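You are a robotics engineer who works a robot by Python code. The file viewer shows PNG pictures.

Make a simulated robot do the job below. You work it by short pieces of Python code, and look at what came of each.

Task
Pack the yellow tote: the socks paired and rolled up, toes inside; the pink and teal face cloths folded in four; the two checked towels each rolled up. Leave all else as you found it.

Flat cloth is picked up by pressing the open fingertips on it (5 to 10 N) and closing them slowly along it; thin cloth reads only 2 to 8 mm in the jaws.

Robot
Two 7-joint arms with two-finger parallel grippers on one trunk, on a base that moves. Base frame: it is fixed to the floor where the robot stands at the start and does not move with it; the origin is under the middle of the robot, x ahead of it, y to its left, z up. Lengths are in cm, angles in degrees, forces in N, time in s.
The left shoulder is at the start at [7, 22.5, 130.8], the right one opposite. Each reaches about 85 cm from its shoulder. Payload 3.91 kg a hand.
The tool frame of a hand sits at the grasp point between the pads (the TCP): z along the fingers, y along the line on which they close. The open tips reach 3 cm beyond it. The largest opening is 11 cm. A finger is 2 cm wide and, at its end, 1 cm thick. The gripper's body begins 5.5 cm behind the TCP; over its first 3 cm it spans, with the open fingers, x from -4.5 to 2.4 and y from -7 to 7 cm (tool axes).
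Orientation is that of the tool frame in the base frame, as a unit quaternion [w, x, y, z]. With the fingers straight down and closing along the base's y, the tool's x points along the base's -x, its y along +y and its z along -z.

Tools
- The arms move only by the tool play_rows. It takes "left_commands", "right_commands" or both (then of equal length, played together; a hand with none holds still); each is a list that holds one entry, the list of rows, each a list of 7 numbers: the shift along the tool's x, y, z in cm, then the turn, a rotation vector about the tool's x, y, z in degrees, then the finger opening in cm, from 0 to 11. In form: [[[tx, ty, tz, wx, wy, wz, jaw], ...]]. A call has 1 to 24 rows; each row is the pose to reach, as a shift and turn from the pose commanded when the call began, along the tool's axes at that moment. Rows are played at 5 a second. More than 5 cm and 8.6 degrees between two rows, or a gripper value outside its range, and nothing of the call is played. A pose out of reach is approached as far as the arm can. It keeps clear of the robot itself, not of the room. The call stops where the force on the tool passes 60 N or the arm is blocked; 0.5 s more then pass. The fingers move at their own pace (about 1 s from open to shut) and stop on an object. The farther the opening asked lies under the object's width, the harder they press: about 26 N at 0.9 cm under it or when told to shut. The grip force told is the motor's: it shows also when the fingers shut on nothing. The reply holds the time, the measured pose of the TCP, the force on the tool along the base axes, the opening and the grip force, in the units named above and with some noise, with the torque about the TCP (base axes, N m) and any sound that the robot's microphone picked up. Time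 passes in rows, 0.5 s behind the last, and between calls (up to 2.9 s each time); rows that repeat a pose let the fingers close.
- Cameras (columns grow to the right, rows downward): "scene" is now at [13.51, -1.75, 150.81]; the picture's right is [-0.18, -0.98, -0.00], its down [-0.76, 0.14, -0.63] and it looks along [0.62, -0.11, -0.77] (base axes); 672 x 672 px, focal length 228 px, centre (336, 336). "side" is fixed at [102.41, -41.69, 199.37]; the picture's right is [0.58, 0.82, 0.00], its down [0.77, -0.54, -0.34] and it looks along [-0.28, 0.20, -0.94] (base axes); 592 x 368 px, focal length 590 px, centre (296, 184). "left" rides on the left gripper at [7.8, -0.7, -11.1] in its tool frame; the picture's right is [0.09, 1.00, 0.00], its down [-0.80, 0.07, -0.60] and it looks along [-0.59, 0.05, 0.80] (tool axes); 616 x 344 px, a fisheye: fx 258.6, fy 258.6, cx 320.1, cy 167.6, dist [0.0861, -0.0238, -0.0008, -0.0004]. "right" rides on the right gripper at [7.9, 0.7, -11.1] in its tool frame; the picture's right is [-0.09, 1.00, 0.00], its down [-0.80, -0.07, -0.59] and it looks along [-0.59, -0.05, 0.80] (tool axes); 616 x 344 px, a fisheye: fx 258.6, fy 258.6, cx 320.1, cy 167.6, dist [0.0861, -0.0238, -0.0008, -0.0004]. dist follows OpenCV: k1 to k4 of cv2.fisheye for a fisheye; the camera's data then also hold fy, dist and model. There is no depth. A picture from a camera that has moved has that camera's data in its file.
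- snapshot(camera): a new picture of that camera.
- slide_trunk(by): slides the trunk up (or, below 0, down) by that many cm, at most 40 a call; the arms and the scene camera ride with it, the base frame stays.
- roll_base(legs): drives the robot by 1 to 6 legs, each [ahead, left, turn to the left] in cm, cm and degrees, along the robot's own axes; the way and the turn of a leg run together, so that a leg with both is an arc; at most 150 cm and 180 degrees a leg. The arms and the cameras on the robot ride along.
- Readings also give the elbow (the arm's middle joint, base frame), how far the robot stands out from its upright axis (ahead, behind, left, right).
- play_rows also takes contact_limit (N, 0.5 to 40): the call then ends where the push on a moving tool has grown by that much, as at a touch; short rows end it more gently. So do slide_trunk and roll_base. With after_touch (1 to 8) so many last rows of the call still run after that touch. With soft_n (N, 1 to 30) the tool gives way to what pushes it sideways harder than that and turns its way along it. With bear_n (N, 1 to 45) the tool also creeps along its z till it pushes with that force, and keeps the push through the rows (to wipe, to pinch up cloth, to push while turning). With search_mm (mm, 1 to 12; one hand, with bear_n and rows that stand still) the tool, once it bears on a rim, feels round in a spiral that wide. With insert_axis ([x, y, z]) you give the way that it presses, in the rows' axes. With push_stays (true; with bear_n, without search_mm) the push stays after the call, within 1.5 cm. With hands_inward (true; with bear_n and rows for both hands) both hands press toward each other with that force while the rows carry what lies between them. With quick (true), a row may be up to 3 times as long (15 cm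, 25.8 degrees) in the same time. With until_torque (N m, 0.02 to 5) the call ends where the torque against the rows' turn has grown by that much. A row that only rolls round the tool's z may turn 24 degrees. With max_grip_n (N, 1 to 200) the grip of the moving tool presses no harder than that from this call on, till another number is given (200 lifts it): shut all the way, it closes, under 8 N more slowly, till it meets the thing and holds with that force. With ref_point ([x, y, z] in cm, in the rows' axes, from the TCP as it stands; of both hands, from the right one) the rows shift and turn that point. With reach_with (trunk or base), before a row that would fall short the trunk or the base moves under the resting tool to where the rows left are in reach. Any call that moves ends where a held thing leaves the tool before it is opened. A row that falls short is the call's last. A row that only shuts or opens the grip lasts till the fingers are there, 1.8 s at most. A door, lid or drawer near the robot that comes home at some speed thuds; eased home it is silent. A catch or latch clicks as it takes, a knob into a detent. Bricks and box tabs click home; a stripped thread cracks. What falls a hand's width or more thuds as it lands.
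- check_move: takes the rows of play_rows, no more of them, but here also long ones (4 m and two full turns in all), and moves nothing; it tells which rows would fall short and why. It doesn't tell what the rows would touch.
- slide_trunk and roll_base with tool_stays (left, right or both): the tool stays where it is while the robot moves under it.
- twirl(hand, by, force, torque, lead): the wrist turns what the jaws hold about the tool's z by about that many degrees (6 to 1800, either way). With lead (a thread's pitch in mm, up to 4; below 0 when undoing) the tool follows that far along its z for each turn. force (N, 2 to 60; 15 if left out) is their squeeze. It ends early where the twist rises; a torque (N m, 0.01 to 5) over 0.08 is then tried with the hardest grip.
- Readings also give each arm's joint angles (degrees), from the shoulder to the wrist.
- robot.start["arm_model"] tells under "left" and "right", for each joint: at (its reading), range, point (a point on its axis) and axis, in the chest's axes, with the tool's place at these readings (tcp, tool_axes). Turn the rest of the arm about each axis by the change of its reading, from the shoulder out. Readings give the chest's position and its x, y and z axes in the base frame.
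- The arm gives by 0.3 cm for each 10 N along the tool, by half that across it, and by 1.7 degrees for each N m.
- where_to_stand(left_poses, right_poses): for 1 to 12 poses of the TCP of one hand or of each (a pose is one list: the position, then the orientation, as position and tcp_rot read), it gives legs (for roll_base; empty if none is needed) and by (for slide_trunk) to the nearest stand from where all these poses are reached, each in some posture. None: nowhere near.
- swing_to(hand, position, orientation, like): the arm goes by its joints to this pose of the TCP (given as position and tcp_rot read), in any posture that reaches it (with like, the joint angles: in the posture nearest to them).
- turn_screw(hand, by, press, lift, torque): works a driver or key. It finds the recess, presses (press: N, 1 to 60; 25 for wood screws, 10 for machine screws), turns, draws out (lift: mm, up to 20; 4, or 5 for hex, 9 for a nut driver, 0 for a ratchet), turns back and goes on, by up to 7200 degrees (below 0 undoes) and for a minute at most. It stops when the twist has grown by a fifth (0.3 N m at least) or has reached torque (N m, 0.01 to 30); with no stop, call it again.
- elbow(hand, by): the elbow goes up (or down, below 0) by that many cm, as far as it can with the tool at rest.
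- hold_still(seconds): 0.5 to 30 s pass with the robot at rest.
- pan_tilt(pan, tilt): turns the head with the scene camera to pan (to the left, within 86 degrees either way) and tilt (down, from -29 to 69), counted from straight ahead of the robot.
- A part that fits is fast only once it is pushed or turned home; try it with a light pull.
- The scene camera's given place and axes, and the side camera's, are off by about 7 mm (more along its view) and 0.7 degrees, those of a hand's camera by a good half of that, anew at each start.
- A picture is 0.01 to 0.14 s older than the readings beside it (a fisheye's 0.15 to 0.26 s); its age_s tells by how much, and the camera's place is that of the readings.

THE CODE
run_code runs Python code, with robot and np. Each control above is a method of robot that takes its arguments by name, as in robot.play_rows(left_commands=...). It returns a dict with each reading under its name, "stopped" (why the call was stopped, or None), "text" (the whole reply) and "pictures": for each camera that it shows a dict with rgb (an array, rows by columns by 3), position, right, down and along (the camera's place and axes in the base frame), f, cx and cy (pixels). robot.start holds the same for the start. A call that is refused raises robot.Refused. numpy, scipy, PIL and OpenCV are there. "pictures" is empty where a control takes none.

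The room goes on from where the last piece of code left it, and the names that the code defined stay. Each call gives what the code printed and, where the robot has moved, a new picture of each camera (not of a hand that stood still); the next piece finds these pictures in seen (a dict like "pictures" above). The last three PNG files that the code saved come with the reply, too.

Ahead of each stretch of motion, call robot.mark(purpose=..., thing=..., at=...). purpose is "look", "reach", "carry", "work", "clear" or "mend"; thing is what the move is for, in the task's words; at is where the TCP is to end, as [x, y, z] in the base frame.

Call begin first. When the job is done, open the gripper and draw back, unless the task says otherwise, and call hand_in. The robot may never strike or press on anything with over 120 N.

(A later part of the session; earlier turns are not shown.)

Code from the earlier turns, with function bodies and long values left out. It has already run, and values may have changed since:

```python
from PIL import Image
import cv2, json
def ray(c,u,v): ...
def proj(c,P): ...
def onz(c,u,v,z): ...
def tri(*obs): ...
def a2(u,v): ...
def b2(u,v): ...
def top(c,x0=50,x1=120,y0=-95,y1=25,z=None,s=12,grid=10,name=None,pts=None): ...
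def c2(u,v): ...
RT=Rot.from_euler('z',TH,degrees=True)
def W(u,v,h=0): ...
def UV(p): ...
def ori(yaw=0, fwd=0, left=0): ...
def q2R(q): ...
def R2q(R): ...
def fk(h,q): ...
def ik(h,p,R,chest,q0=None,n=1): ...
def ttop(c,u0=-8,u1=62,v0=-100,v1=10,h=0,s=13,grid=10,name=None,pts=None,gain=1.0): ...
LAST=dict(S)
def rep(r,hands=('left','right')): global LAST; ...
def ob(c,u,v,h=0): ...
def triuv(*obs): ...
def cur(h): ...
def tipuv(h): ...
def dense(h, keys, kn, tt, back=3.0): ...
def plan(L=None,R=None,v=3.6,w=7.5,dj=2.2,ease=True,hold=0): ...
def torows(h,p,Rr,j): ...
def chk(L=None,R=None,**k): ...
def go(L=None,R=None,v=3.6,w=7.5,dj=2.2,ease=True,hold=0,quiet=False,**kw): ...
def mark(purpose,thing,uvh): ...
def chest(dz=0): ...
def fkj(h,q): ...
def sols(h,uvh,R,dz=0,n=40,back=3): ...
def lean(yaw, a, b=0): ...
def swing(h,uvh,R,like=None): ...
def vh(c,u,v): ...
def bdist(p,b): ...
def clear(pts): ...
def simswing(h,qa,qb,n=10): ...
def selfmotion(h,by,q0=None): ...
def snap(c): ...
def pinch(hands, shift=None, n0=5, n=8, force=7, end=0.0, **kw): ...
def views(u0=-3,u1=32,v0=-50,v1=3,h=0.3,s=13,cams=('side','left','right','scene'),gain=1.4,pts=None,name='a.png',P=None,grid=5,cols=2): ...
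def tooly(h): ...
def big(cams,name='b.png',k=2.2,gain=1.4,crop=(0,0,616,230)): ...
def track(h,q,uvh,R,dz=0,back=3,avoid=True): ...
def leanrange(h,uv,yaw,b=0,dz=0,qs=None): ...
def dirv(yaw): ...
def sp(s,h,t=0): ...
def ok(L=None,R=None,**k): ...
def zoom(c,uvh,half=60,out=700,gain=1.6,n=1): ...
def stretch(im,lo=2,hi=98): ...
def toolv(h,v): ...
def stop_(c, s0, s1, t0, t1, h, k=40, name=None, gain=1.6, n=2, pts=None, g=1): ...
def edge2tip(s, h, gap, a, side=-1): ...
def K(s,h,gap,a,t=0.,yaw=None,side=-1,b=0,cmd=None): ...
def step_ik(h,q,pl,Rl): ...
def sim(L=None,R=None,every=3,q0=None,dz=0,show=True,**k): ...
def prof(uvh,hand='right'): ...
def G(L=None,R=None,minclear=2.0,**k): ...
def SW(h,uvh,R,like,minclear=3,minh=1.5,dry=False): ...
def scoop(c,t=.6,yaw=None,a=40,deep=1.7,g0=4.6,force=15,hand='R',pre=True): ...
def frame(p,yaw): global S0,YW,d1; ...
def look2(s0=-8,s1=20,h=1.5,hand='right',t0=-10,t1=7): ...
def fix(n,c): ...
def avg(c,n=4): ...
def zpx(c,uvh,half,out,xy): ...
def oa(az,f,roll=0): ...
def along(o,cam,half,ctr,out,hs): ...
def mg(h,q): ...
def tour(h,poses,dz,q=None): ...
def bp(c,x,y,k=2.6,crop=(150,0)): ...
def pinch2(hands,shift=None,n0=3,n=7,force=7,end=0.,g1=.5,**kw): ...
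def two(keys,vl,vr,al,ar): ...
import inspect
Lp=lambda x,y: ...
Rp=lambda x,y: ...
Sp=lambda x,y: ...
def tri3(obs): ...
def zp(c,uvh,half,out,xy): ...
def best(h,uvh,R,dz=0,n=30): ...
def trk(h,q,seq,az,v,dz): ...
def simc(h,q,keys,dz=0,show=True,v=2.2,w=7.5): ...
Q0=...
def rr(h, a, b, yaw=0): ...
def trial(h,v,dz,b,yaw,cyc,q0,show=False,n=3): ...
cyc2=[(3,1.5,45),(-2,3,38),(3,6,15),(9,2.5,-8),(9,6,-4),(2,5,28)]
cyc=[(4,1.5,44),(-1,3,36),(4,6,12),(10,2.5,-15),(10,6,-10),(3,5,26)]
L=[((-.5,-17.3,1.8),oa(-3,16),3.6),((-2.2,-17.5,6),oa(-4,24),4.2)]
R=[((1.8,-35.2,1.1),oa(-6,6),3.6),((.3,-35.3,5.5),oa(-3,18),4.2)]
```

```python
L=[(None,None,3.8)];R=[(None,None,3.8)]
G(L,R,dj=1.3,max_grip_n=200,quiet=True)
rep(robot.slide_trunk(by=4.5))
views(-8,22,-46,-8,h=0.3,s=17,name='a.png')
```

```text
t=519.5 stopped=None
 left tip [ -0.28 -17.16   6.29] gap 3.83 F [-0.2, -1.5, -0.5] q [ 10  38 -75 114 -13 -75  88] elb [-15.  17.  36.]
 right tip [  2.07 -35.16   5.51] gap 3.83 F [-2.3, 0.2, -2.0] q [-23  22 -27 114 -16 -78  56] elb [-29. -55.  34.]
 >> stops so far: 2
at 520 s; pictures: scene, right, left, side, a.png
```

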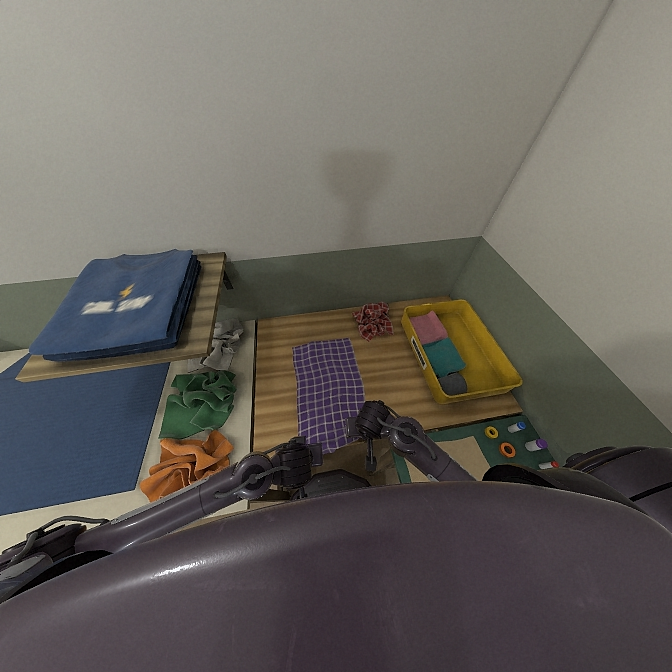

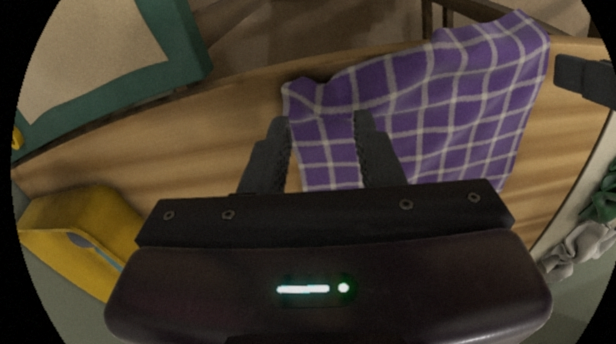

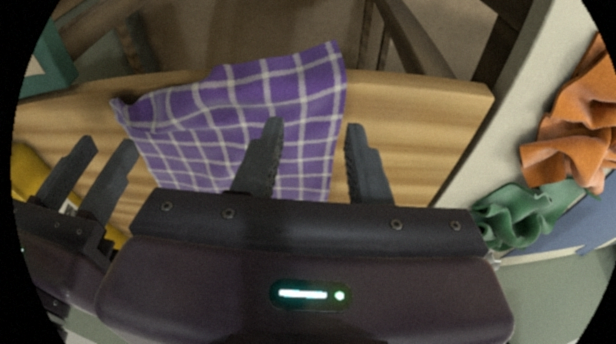

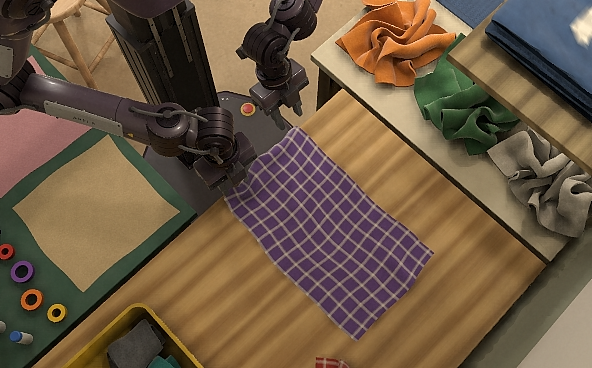

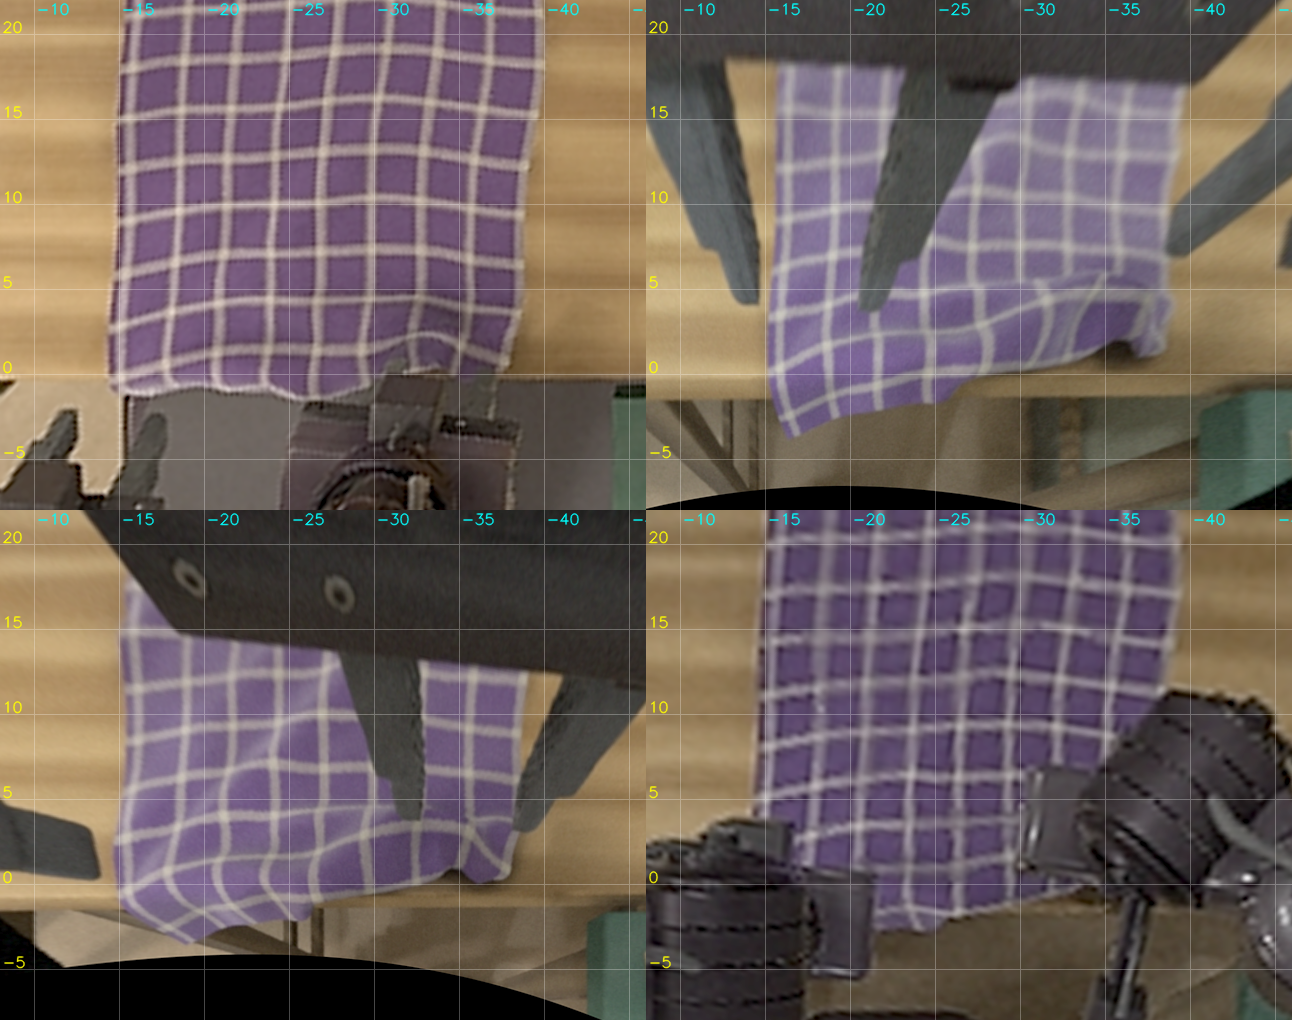

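```python
Lc=avg('left',8);Rc=avg('right',8)
a=np.array(Image.fromarray(Lc['rgb'][20:190,90:380]).resize((1305,765),Image.BICUBIC))
b=np.array(Image.fromarray(Rc['rgb'][0:170,270:560]).resize((1305,765),Image.BICUBIC))
Image.fromarray(stretch(a)).save('b.png');Image.fromarray(stretch(b)).save('c.png')
Lp=lambda x,y:(90+(x+.5)/4.5-.5,20+(y+.5)/4.5-.5)
Rp=lambda x,y:(270+(x+.5)/4.5-.5,(y+.5)/4.5-.5)
```

```text
at 520 s; pictures: b.png, c.png
```

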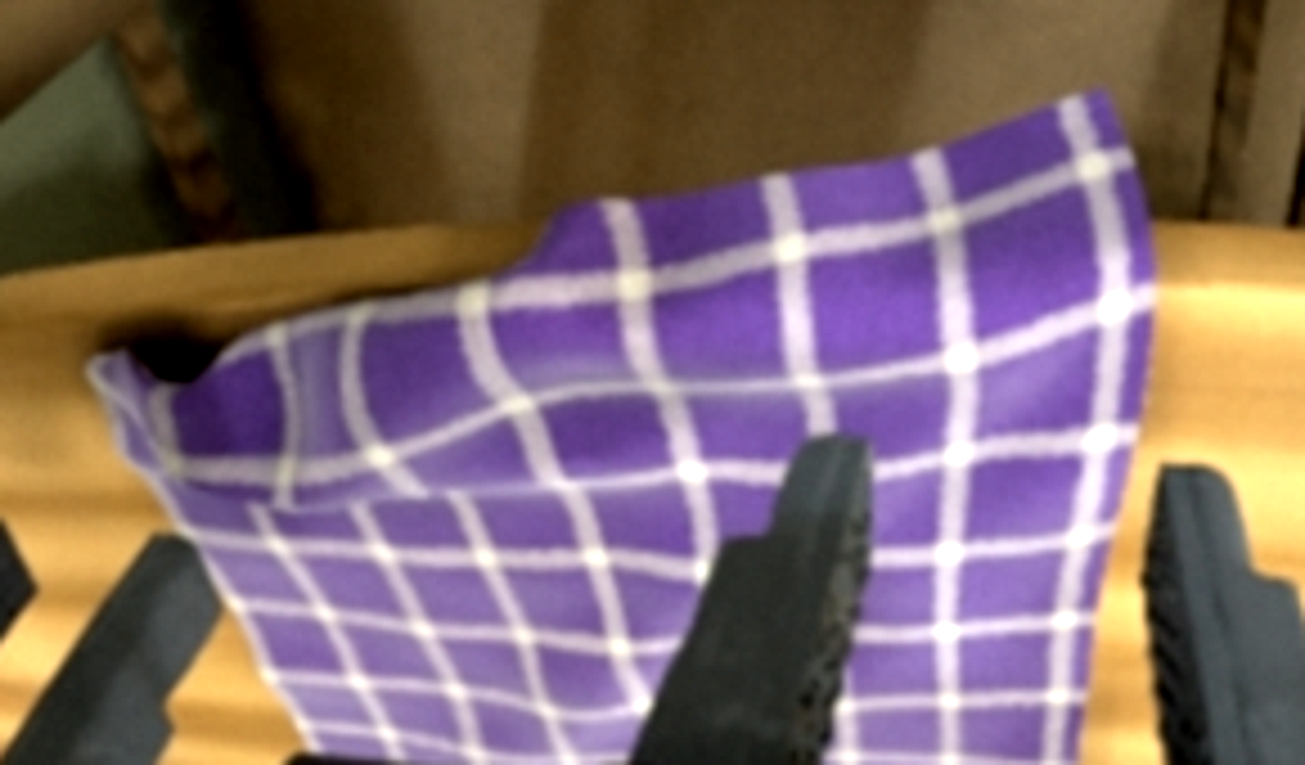

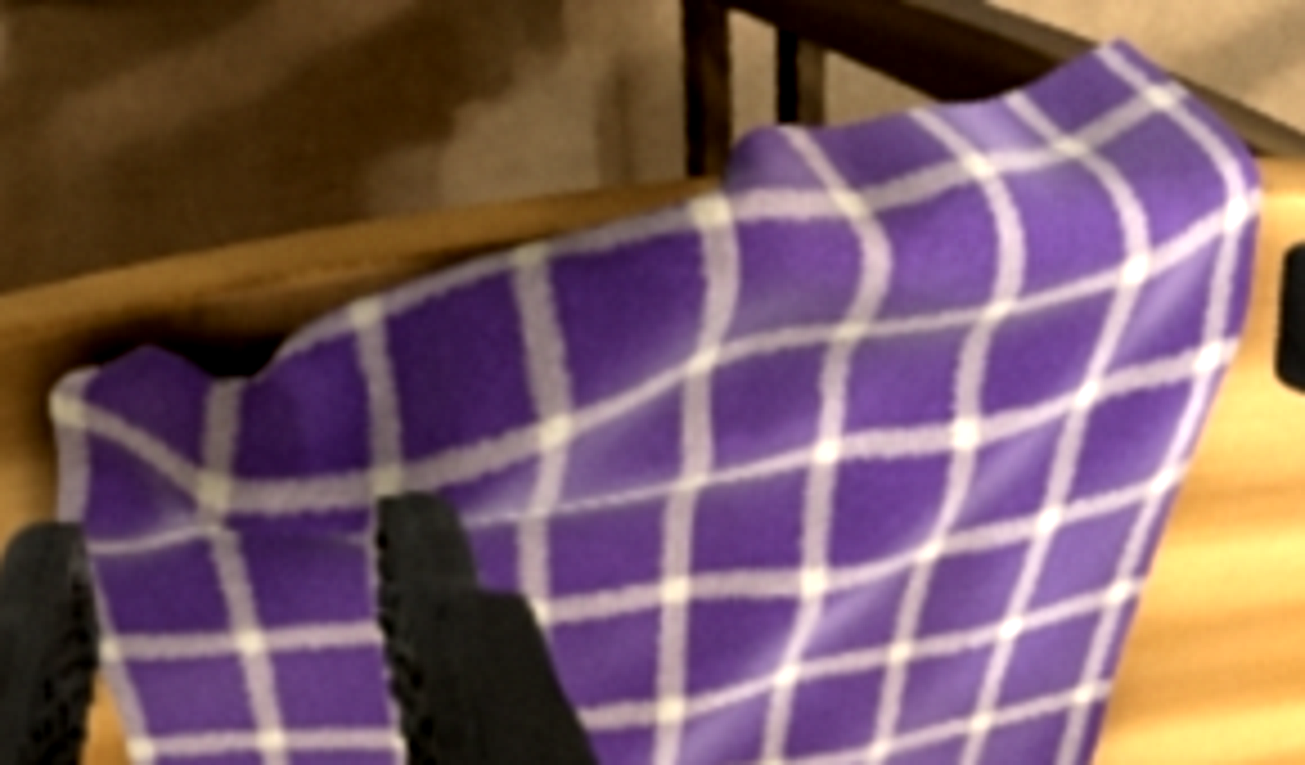

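```python
P={'h8':((1075,97),(1105,50)),'h7':((928,152),(1012,95)),'h6':((776,177),(918,110)),'h5':((615,202),(788,128)),
'A8':((1092,165),(1162,97)),'A7':((945,220),(1070,147)),'A6':((790,247),(977,165)),'A5':((632,283),(850,203)),'A4':((472,298),(710,210)),'A3':((358,315),(530,255)),'A2':((275,335),(366,313)),
'B8':((1112,307),(1238,210)),'B7':((960,357),(1135,270)),'B6':((808,382),(997,310)),'B5':((655,388),(847,330)),'B4':((518,404),(708,358)),'B3':((380,458),(553,432)),'B2':((288,470),(386,482)),'B1':((175,465),(213,492)),'B0':((100,372),(68,405)),
'C7':((958,455),(1088,392)),'C5':((692,472),(826,450)),'D4':((596,557),(675,588)),'D1':((280,545),(250,640)),'D7':((947,553),(1047,520))}
for k,(l,r) in P.items(): print(k,*tri3([(Lc,Lp(*l)),(Rc,Rp(*r))]))
```

```text
h8 [ -2.5 -16.8  -2.7] [0.23, 0.23]
h7 [ -1.69 -19.45  -1.97] [0.27, 0.27]
h6 [ -1.69 -22.07  -0.97] [0.28, 0.28]
h5 [ -1.65 -24.9   -0.29] [0.3, 0.3]
A8 [ -1.96 -16.48  -1.13] [0.24, 0.24]
A7 [ -1.1  -19.02  -0.52] [0.26, 0.26]
A6 [ -1.08 -21.62   0.41] [0.27, 0.27]
A5 [ -0.75 -24.35   1.02] [0.26, 0.26]
A4 [ -1.05 -27.05   1.75] [0.29, 0.29]
A3 [ -0.49 -29.8    1.31] [0.29, 0.29]
A2 [  0.32 -32.41   0.68] [0.29, 0.29]
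B8 [ -0.47 -16.07   1.08] [0.25, 0.25]
B7 [  0.53 -18.62   1.39] [0.23, 0.23]
B6 [  1.26 -21.39   1.24] [0.25, 0.25]
B5 [  1.44 -24.31   1.2 ] [0.27, 0.27]
B4 [  1.52 -26.97   1.56] [0.27, 0.27]
B3 [  2.07 -29.81   2.41] [0.29, 0.29]
B2 [  2.76 -32.53   1.99] [0.29, 0.29]
B1 [  2.39 -35.33   2.11] [0.33, 0.33]
B0 [  0.92 -37.56   0.75] [0.27, 0.27]
C7 [  3.23 -18.73   0.91] [0.24, 0.24]
C5 [  4.08 -24.2    0.66] [0.26, 0.26]
D4 [  6.87 -27.03   0.54] [0.25, 0.25]
D1 [  6.7  -35.5    0.45] [0.28, 0.28]
D7 [  6.09 -19.     0.87] [0.2, 0.2]
at 520 s; pictures: none, as the robot has not moved
```

```python
YAW={'left':-10,'right':3}
def KR(h,u,v,hh,gap,a,cmd=None,yaw=None):
    # key from the place of the rear finger's pad edge
    y=YAW[h] if yaw is None else yaw;ca,sa=np.cos(np.radians(a)),np.sin(np.radians(a))
    return ((u+gap/2*ca*np.cos(np.radians(y)),v+gap/2*ca*np.sin(np.radians(y)),hh+gap/2*sa),rr(h,a,0,y),gap if cmd is None else cmd)
kl=KR('left',-4.5,-20.2,3.2,3.8,38);kr=KR('right',-2.5,-34,3.8,3.8,38)
ql=SW('left',kl[0],kl[1],[-28,15,-55,105,42,-35,-85],dry=True)
qr=SW('right',kr[0],kr[1],[-38,13,-31,110,32,-30,-88],dry=True)
cp,cR=chest()
for h,q in (('left',ql),('right',qr)):
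    print(h,UV((cR@fkj(h,q)[2].T).T+cp).round().tolist())
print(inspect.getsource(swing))
def wpose(k): 
    p=W(*k[0])-k[1].apply([0,0,3]);x=k[1].as_quat();return [float(a) for a in list(p)+[x[3],x[0],x[1],x[2]]]
print(robot.where_to_stand(left_poses=[wpose(kl),wpose(KR('left',-3.5,-20.2,-3.3,8,44))],right_poses=[wpose(kr),wpose(KR('right',-1,-34,.2,5,44))])['text'][:600])
```

```text
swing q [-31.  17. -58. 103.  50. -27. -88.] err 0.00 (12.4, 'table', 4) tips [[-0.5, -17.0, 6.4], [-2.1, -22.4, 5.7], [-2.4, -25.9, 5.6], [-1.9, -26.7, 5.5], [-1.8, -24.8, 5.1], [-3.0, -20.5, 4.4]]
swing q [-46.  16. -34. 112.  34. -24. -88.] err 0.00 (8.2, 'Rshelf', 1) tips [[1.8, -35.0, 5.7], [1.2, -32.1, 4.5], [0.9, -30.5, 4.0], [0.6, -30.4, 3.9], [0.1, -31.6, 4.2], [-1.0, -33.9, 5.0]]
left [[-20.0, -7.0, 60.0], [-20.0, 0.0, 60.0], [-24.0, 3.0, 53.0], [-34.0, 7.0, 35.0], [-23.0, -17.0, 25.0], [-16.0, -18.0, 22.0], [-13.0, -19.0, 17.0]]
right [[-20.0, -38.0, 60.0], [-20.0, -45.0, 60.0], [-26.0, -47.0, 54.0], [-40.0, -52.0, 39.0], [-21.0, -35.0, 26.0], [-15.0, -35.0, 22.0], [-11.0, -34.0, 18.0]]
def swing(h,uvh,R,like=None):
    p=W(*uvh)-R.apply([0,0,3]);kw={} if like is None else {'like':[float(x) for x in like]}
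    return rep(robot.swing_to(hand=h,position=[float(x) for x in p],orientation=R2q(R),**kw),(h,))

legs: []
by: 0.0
at 520 s; pictures: scene, side
```

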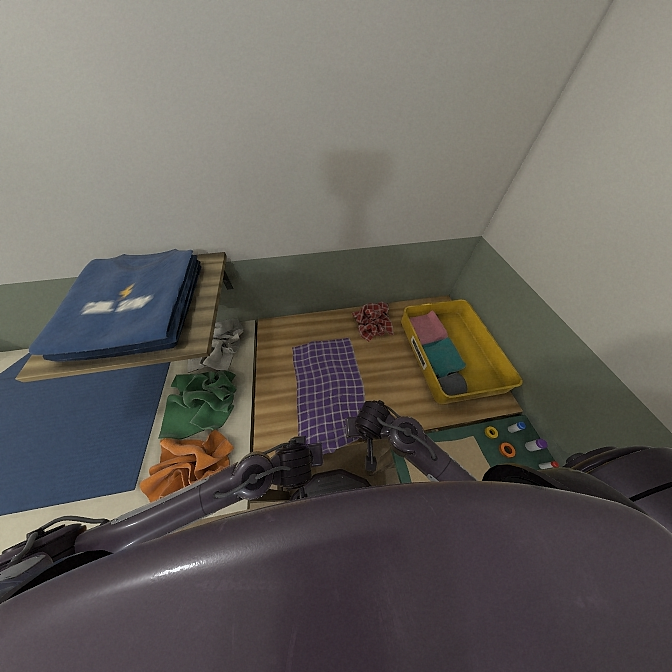

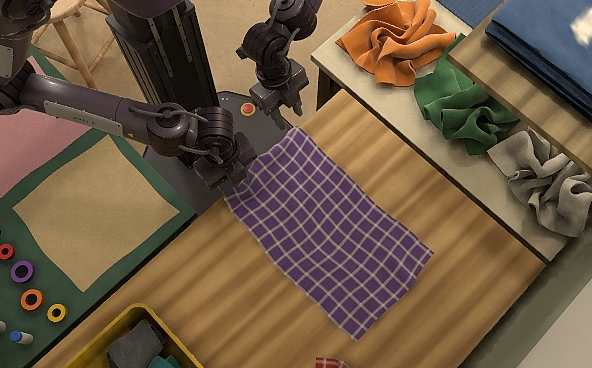

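```python
mark('reach','purple checked towel: near edge, to roll it',kr[0])
SW('right',kr[0],kr[1],qr)
for L in ([((-1.5,-18,6.3),oa(-10,38),3.8),kl],[kl],[((-1.5,-18,6.3),oa(-10,38,45),3.8),kl]):
    print(ok(L,None));o=sim(L,None,show=False);print(o['left'][0].round(),o['left'][1:])
```

```text
swing q [-46.  16. -34. 112.  34. -24. -88.] err 0.00 (8.2, 'Rshelf', 1) tips [[1.8, -35.0, 5.7], [1.2, -32.1, 4.5], [0.9, -30.5, 4.0], [0.6, -30.4, 3.9], [0.1, -31.6, 4.2], [-1.0, -33.9, 5.0]]
t=523.1 stopped=None
 right tip [ -0.99 -33.96   4.93] gap 3.83 F [-0.4, 0.5, -0.3] q [-46  17 -35 112  35 -24 -88] elb [-39. -53.  39.]
 >> stops so far: 2
17 rows: every row is in reach
[  56.    3. -139.  104.  -41.  -82.   83.] ((8.4, 'Lstack', 1), np.float64(0.0))
15 rows: every row is in reach
[  57.    6. -141.  106.  -24.  -83.   68.] ((9.6, 'Lstack', 1), np.float64(0.0))
15 rows: every row is in reach
[  57.    6. -142.  106.  -18.  -83.   62.] ((8.4, 'Lstack', 1), np.float64(0.0))
at 523 s; pictures: scene, right, side
```

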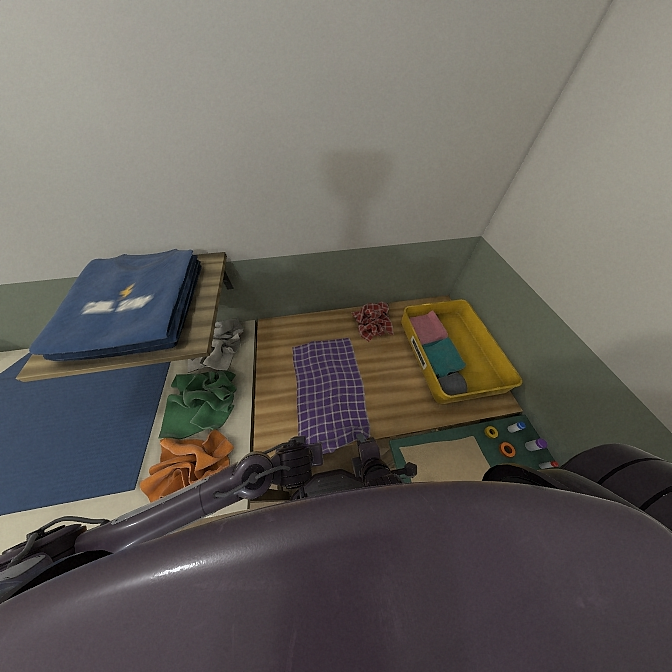

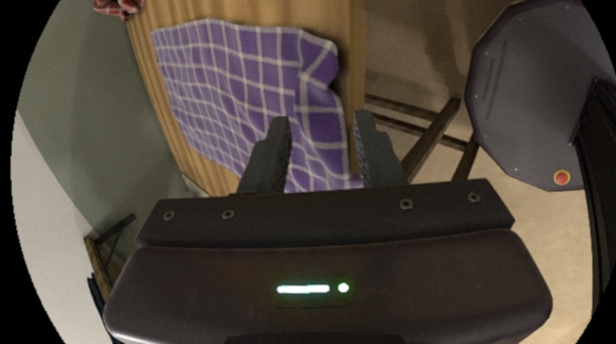

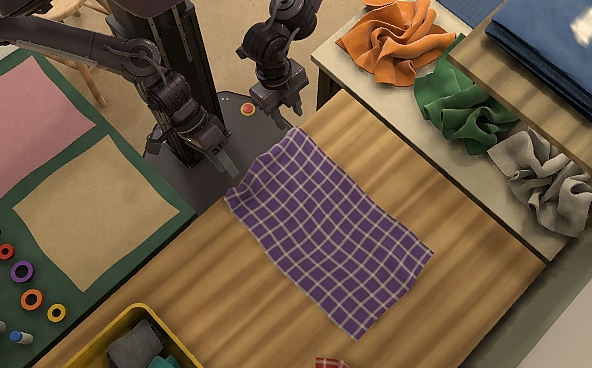

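```python
kl=KR('left',-5,-16,3.2,3.8,40)
mark('reach','purple checked towel: near edge, to roll it',kl[0])
SW('left',kl[0],kl[1],[-26,20,-58,104,44,-30,-82])
L=[KR('left',-4.6,-19.5,0,7.5,44),KR('left',-3.4,-20.3,-3.3,8.2,45),KR('left',-1.1,-20.4,-3.6,8.2,45)]
R=[KR('right',-2.2,-34,2.5,4.6,42),KR('right',-1.8,-34,1,5,44),KR('right',-1.2,-34,.3,5,44)]
print(ok(L,R,v=2));sim(L,R,v=2);
```

```text
swing q [-32.  26. -59. 107.  49. -25. -82.] err 0.00 (12.2, 'table', 4) tips [[-0.6, -17.1, 6.4], [-2.4, -21.2, 5.5], [-2.8, -23.6, 5.1], [-2.6, -23.6, 4.9], [-2.5, -21.0, 4.6], [-3.6, -16.3, 4.4]]
t=527.8 stopped=None
 left tip [ -3.57 -16.27   4.45] gap 3.83 F [-0.2, -2.5, -0.4] q [-32  27 -58 107  48 -25 -81] elb [-34.  12.  36.]
 >> stops so far: 2
7 rows: every row is in reach
l 0 err 0.0 [-31  25 -59 105  49 -24 -82] elb [-34.  11.  36.] (11.9, 'table', 4)
l 3 err 0.0 [-27  17 -60  93  48 -18 -79] elb [-32.   7.  34.] (8.0, 'table', 4)
l 6 err 0.0 [-22  14 -58  87  44 -18 -77] elb [-30.   6.  33.] (6.0, 'table', 4)
left worst (6.0, 'table', 4)
r 0 err 0.0 [-46  17 -35 112  34 -23 -87] elb [-40. -53.  39.] (11.1, 'Rshelf', 1)
r 3 err 0.0 [-44  17 -35 106  34 -16 -84] elb [-39. -52.  38.] (10.5, 'table', 4)
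r 6 err 0.0 [-42  16 -35 102  32 -14 -83] elb [-38. -52.  37.] (8.9, 'table', 4)
right worst (8.9, 'table', 4)
at 528 s; pictures: scene, left, side
```

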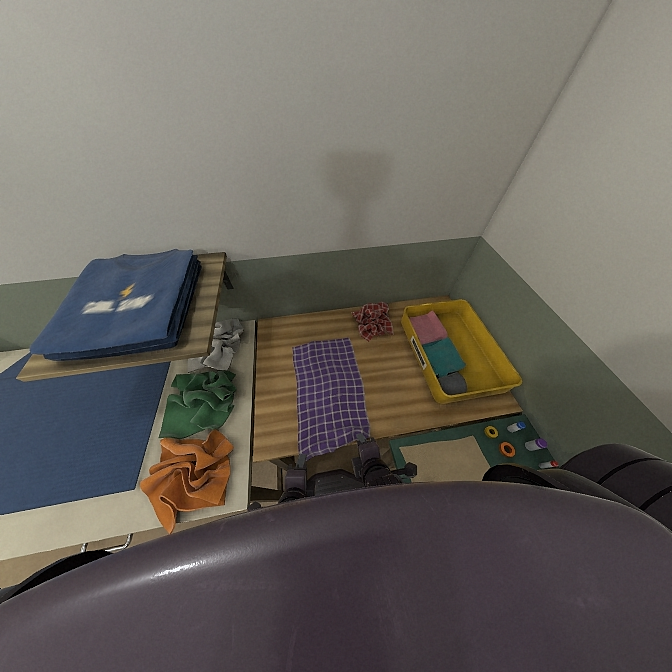

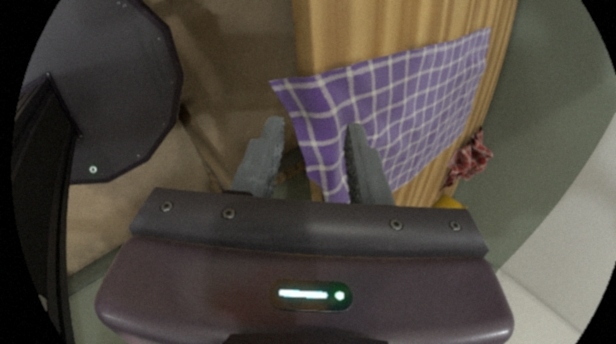

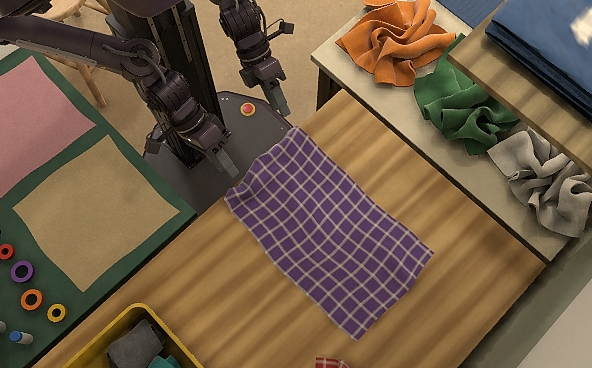

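```python
mark('reach','purple checked towel: near edge, to roll it',L[-1][0])
G(L,R,v=2)
def hc(name='b.png',n=2,box=(190,40,450,215)):
    ims=[np.array(Image.fromarray(avg(c,n)['rgb'][box[1]:box[3],box[0]:box[2]]).resize((700,int(700*(box[3]-box[1])/(box[2]-box[0]))),Image.BICUBIC)) for c in ('left','right')]
    Image.fromarray(np.hstack([stretch(i,.5,99.5) for i in ims])).save(name)
hc()
```

```text
t=530.2 stopped=None
 left tip [  1.78 -20.92  -0.78] gap 8.12 F [-1.8, -2.2, -0.3] q [-23  14 -58  87  44 -18 -77] elb [-30.   6.  33.]
 right tip [  0.66 -33.85   2.01] gap 4.93 F [-0.8, 1.1, -0.7] q [-42  16 -35 102  33 -14 -83] elb [-38. -52.  37.]
 >> left joints allow a turn about the tool's z of: [170.0, -120.0] | right joints allow a turn about the tool's z of: [110.0, -110.0] | stops so far: 2
at 530 s; pictures: scene, right, left, side, b.png
```

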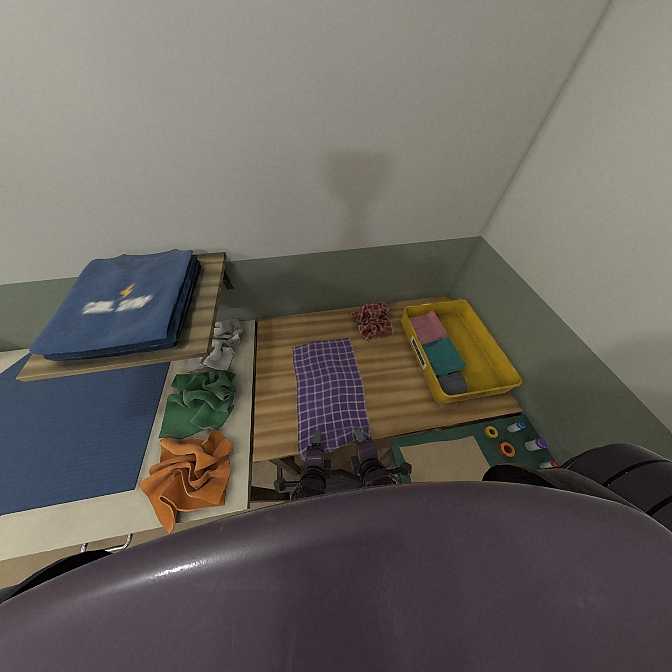

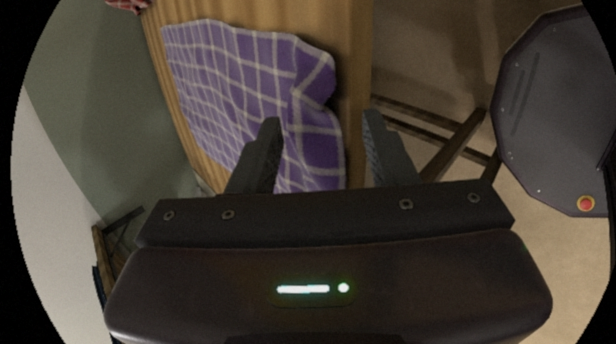

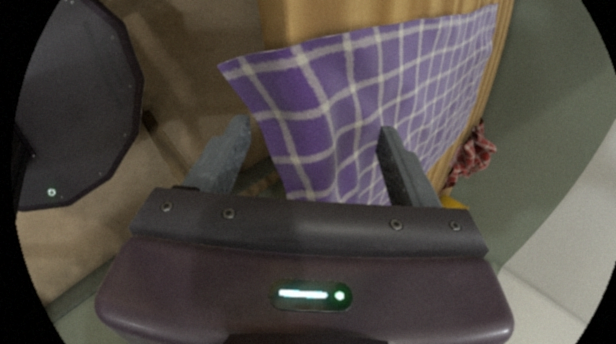

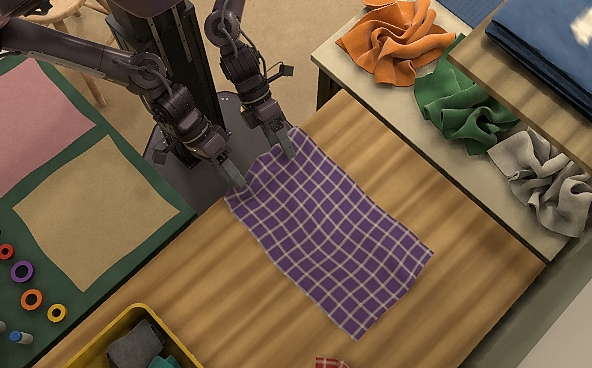

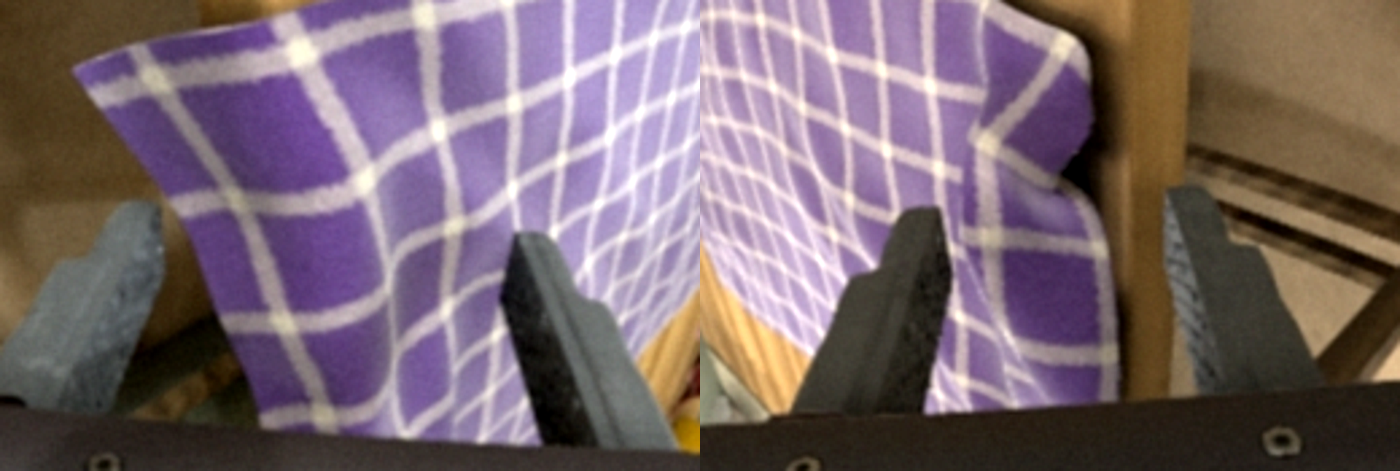

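```python
L2=avg('left',4);R2=avg('right',4)
q2=lambda x,y:(190+(x+.5)*260/700-.5,40+(y+.5)*260/700-.5)
for k,a,b in (('h8',(1075,97),(92,92)),('h7',(928,152),(178,207)),('h6',(776,177),(225,323)),('A7',(945,220),(232,195)),('B7',(960,357),(366,180))):
    print(k,*tri3([(Lc,Lp(*a)),(L2,q2(*b))]))
for k,a,b in (('A2',(366,313),(400,250)),('B2',(386,482),(288,238)),('B1',(213,492),(285,142)),('bd1',(228,382),(360,183)),('B0',(68,405),(370,48))):
    print(k,*tri3([(Rc,Rp(*a)),(R2,q2(*b))]))
```

```text
h8 [ -1.52 -16.67  -4.68] [0.15, 0.15]
h7 [ -0.67 -19.55  -3.61] [0.12, 0.12]
h6 [ -0.7  -22.39  -2.5 ] [0.12, 0.12]
A7 [  0.13 -19.13  -2.43] [0.17, 0.17]
B7 [  1.9  -18.71  -0.19] [0.08, 0.08]
A2 [  0.83 -32.61  -0.5 ] [0.36, 0.36]
B2 [  3.3  -32.8    1.19] [0.4, 0.4]
B1 [  2.82 -35.76   1.36] [0.39, 0.39]
bd1 [  1.   -35.06   0.82] [0.27, 0.27]
B0 [  1.28 -38.02  -0.04] [0.33, 0.33]
at 530 s; pictures: none, as the robot has not moved
```

```python
def onv(c,px,v):
    o,d=ray(c,*px);o=UV(o);d=RT.inv().apply(d);return (o+d*(v-o[1])/d[1]).round(2)
for k,b,v in (('h8',(92,92),-16.7),('h7',(178,207),-19.5),('h6',(225,323),-22.2),('A7',(232,195),-19.1),('B7',(366,180),-18.7),('C7',(438,130),-18.7),('tip near',(160,205),-19.6),('tip far',(162,265),-21.2)):
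    print(k,onv(L2,q2(*b),v))
def drawf(c,h,name,pts=()):
    im=np.array(Image.fromarray(c['rgb']).resize((616*4,344*4),Image.BICUBIC));p,Rr=cur(h)[:2];g=LAST[h+'_finger_gap']
    for sy in (-1,1):
        for z in (3,2,1,0):
            for x in (-1,1):
                q=proj(c,np.array(p)+Rr.apply([x,sy*g/2,z]));cv2.circle(im,(int(q[0]*4+2),int(q[1]*4+2)),3,(255,0,0) if z==3 else (0,255,0),-1)
    for t in pts:
        q=proj(c,W(*t));cv2.circle(im,(int(q[0]*4+2),int(q[1]*4+2)),3,(0,255,255),-1)
    Image.fromarray(im[160:860,760:1800]).save(name)
drawf(L2,'left','a.png',[(0,v,0) for v in np.arange(-8,-16,-1.)]);drawf(R2,'right','c.png',[(0,v,0) for v in np.arange(-30,-42,-1.)])
```

```text
h8 [ -1.6  -16.7   -4.87]
h7 [ -0.81 -19.5   -3.6 ]
h6 [ -0.92 -22.2   -2.36]
A7 [ -0.05 -19.1   -2.45]
B7 [  1.81 -18.7   -0.19]
C7 [  4.62 -18.7   -0.59]
tip near [ -0.96 -19.6   -4.17]
tip far [ -1.27 -21.2   -4.23]
at 530 s; pictures: a.png, c.png
```

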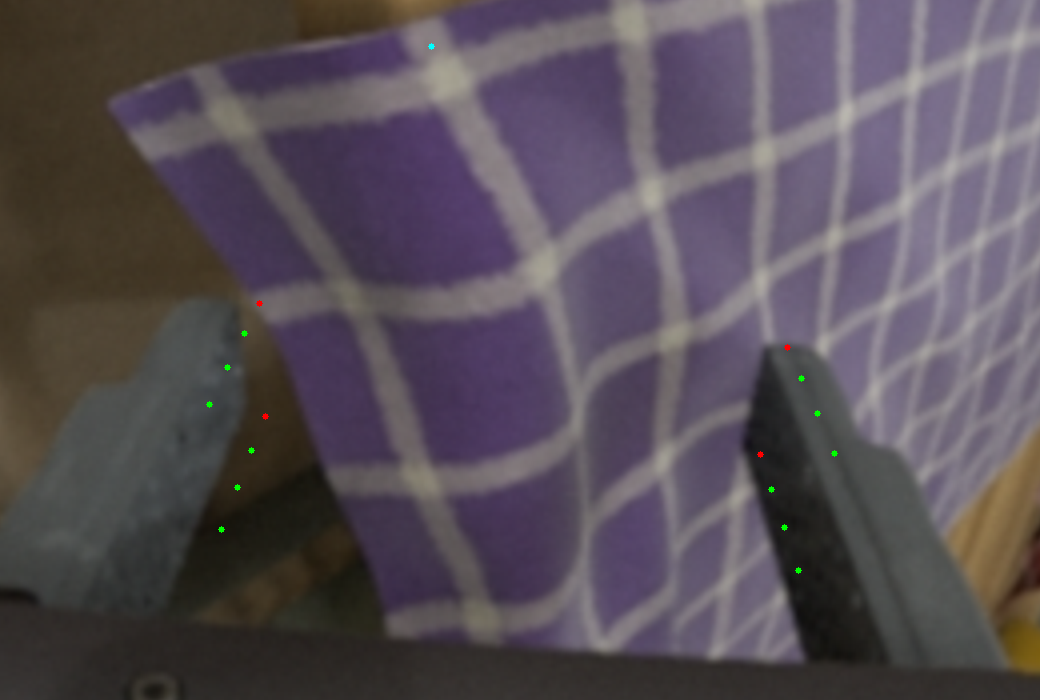

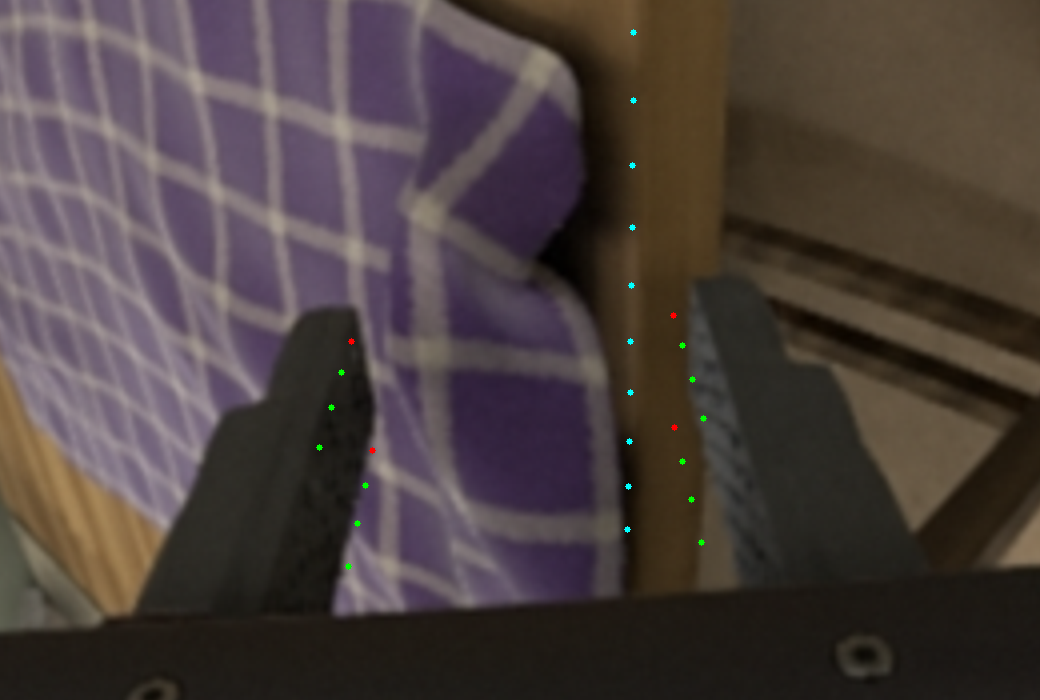

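```python
mark('work','purple checked towel: take the near edge',(0,-20.5,2))
L=[KR('left',-.4,-20.3,-3.6,8.2,45),KR('left',-.5,-20.3,-2.6,8.2,45),KR('left',-1.3,-20.3,-1.4,7.5,45),KR('left',-2.0,-20.3,-.1,6.3,45),KR('left',-1.9,-20.3,1.1,5,45)]
R=[KR('right',-.7,-34,.2,5,44),KR('right',0,-34,.2,5,44),KR('right',.5,-34,.45,5,44),KR('right',1,-34,.8,4.8,44),KR('right',1.6,-34,.85,4.4,44)]
G(L,R,v=.9,dj=.9,ease=False)
hc()
```

```text
t=531.9 stopped=None
 left tip [ -0.18 -20.57   2.86] gap 4.99 F [-0.2, -2.4, -0.6] q [-27  18 -60  96  48 -19 -81] elb [-32.   8.  34.]
 right tip [  3.23 -33.9    2.38] gap 4.38 F [-1.2, 0.8, -0.9] q [-39  15 -34 102  32 -17 -83] elb [-37. -52.  36.]
 >> left joints allow a turn about the tool's z of: [140.0, -160.0] | right joints allow a turn about the tool's z of: [100.0, -150.0] | stops so far: 2
at 532 s; pictures: scene, right, left, side, b.png
```

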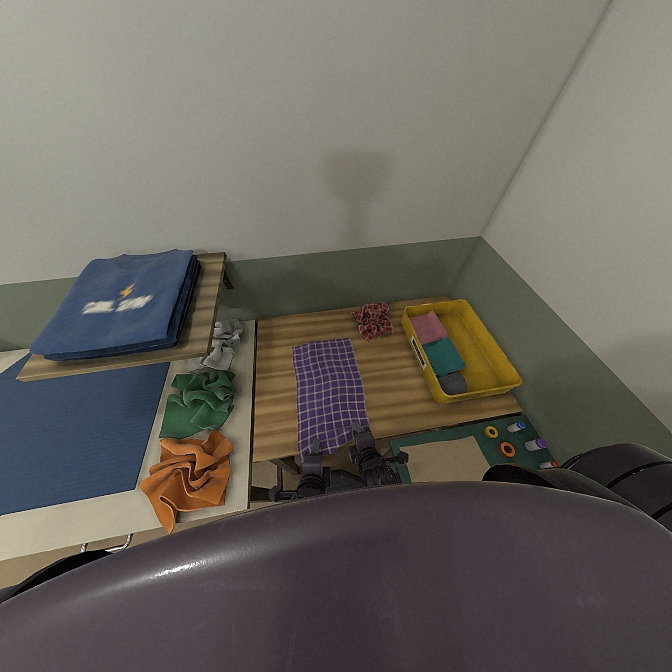

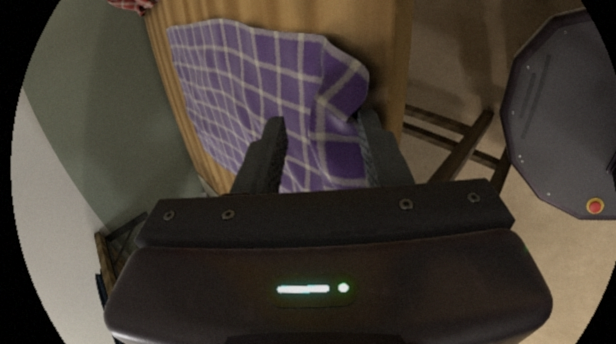

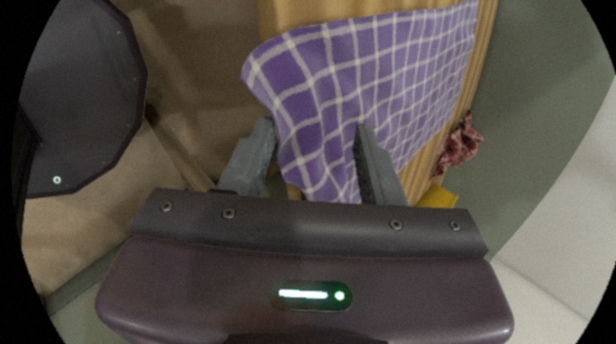

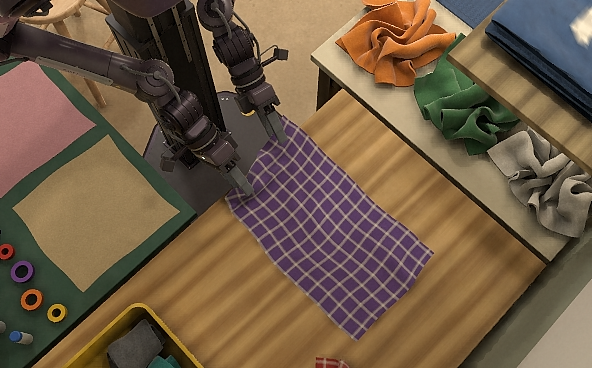

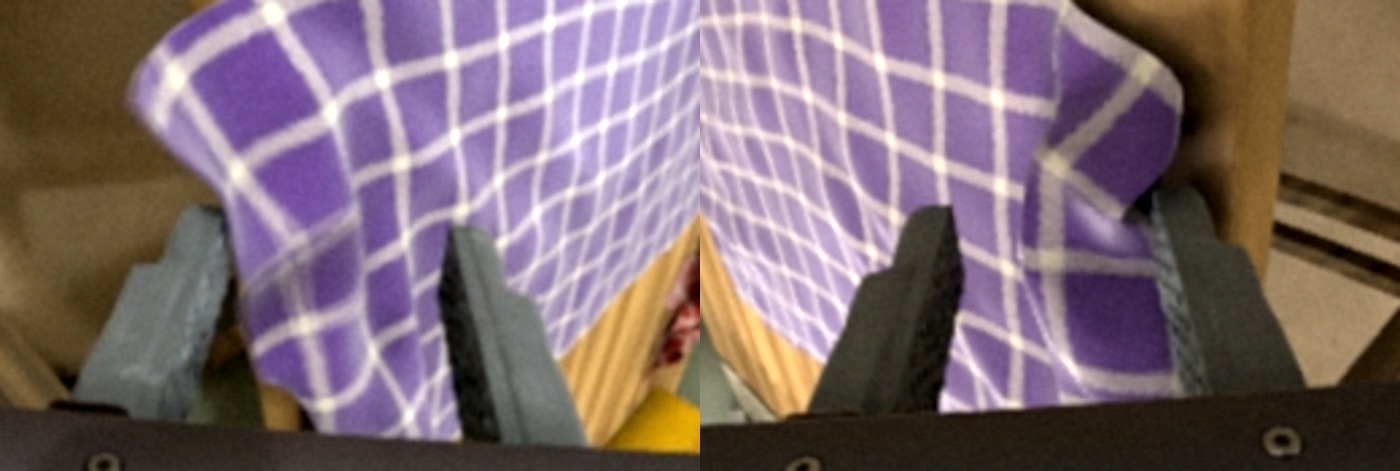

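```python
L=[KR('left',-1.0,-20.3,.6,5.6,41),KR('left',-.1,-20.3,.35,5.4,37),KR('left',.1,-20.3,.4,1.2,37),KR('left',.1,-20.3,.4,1.0,37,cmd=0)]
R=[KR('right',2.1,-34,.8,4.6,41),KR('right',2.6,-34,.73,4.4,37),KR('right',2.8,-34,.73,1.2,37),KR('right',2.8,-34,.73,1.0,37,cmd=0)]
G(L,R,v=.9,dj=.9,hold=2,ease=False,max_grip_n=20)
hc()
```

```text
t=535.5 stopped=None
 left tip [  0.52 -20.37   0.71] gap 0.20 F [-0.3, -1.8, 0.8] q [-25  16 -56  96  43 -29 -81] elb [-31.   7.  33.]
 right tip [  3.16 -34.01   1.05] gap 0.29 F [-0.3, 0.9, 1.1] q [-37  14 -33 103  29 -26 -83] elb [-36. -52.  36.]
 >> left joints allow a turn about the tool's z of: [250.0, -110.0] | right joints allow a turn about the tool's z of: [80.0, -180.0] | stops so far: 2
at 536 s; pictures: scene, right, left, side, b.png
```

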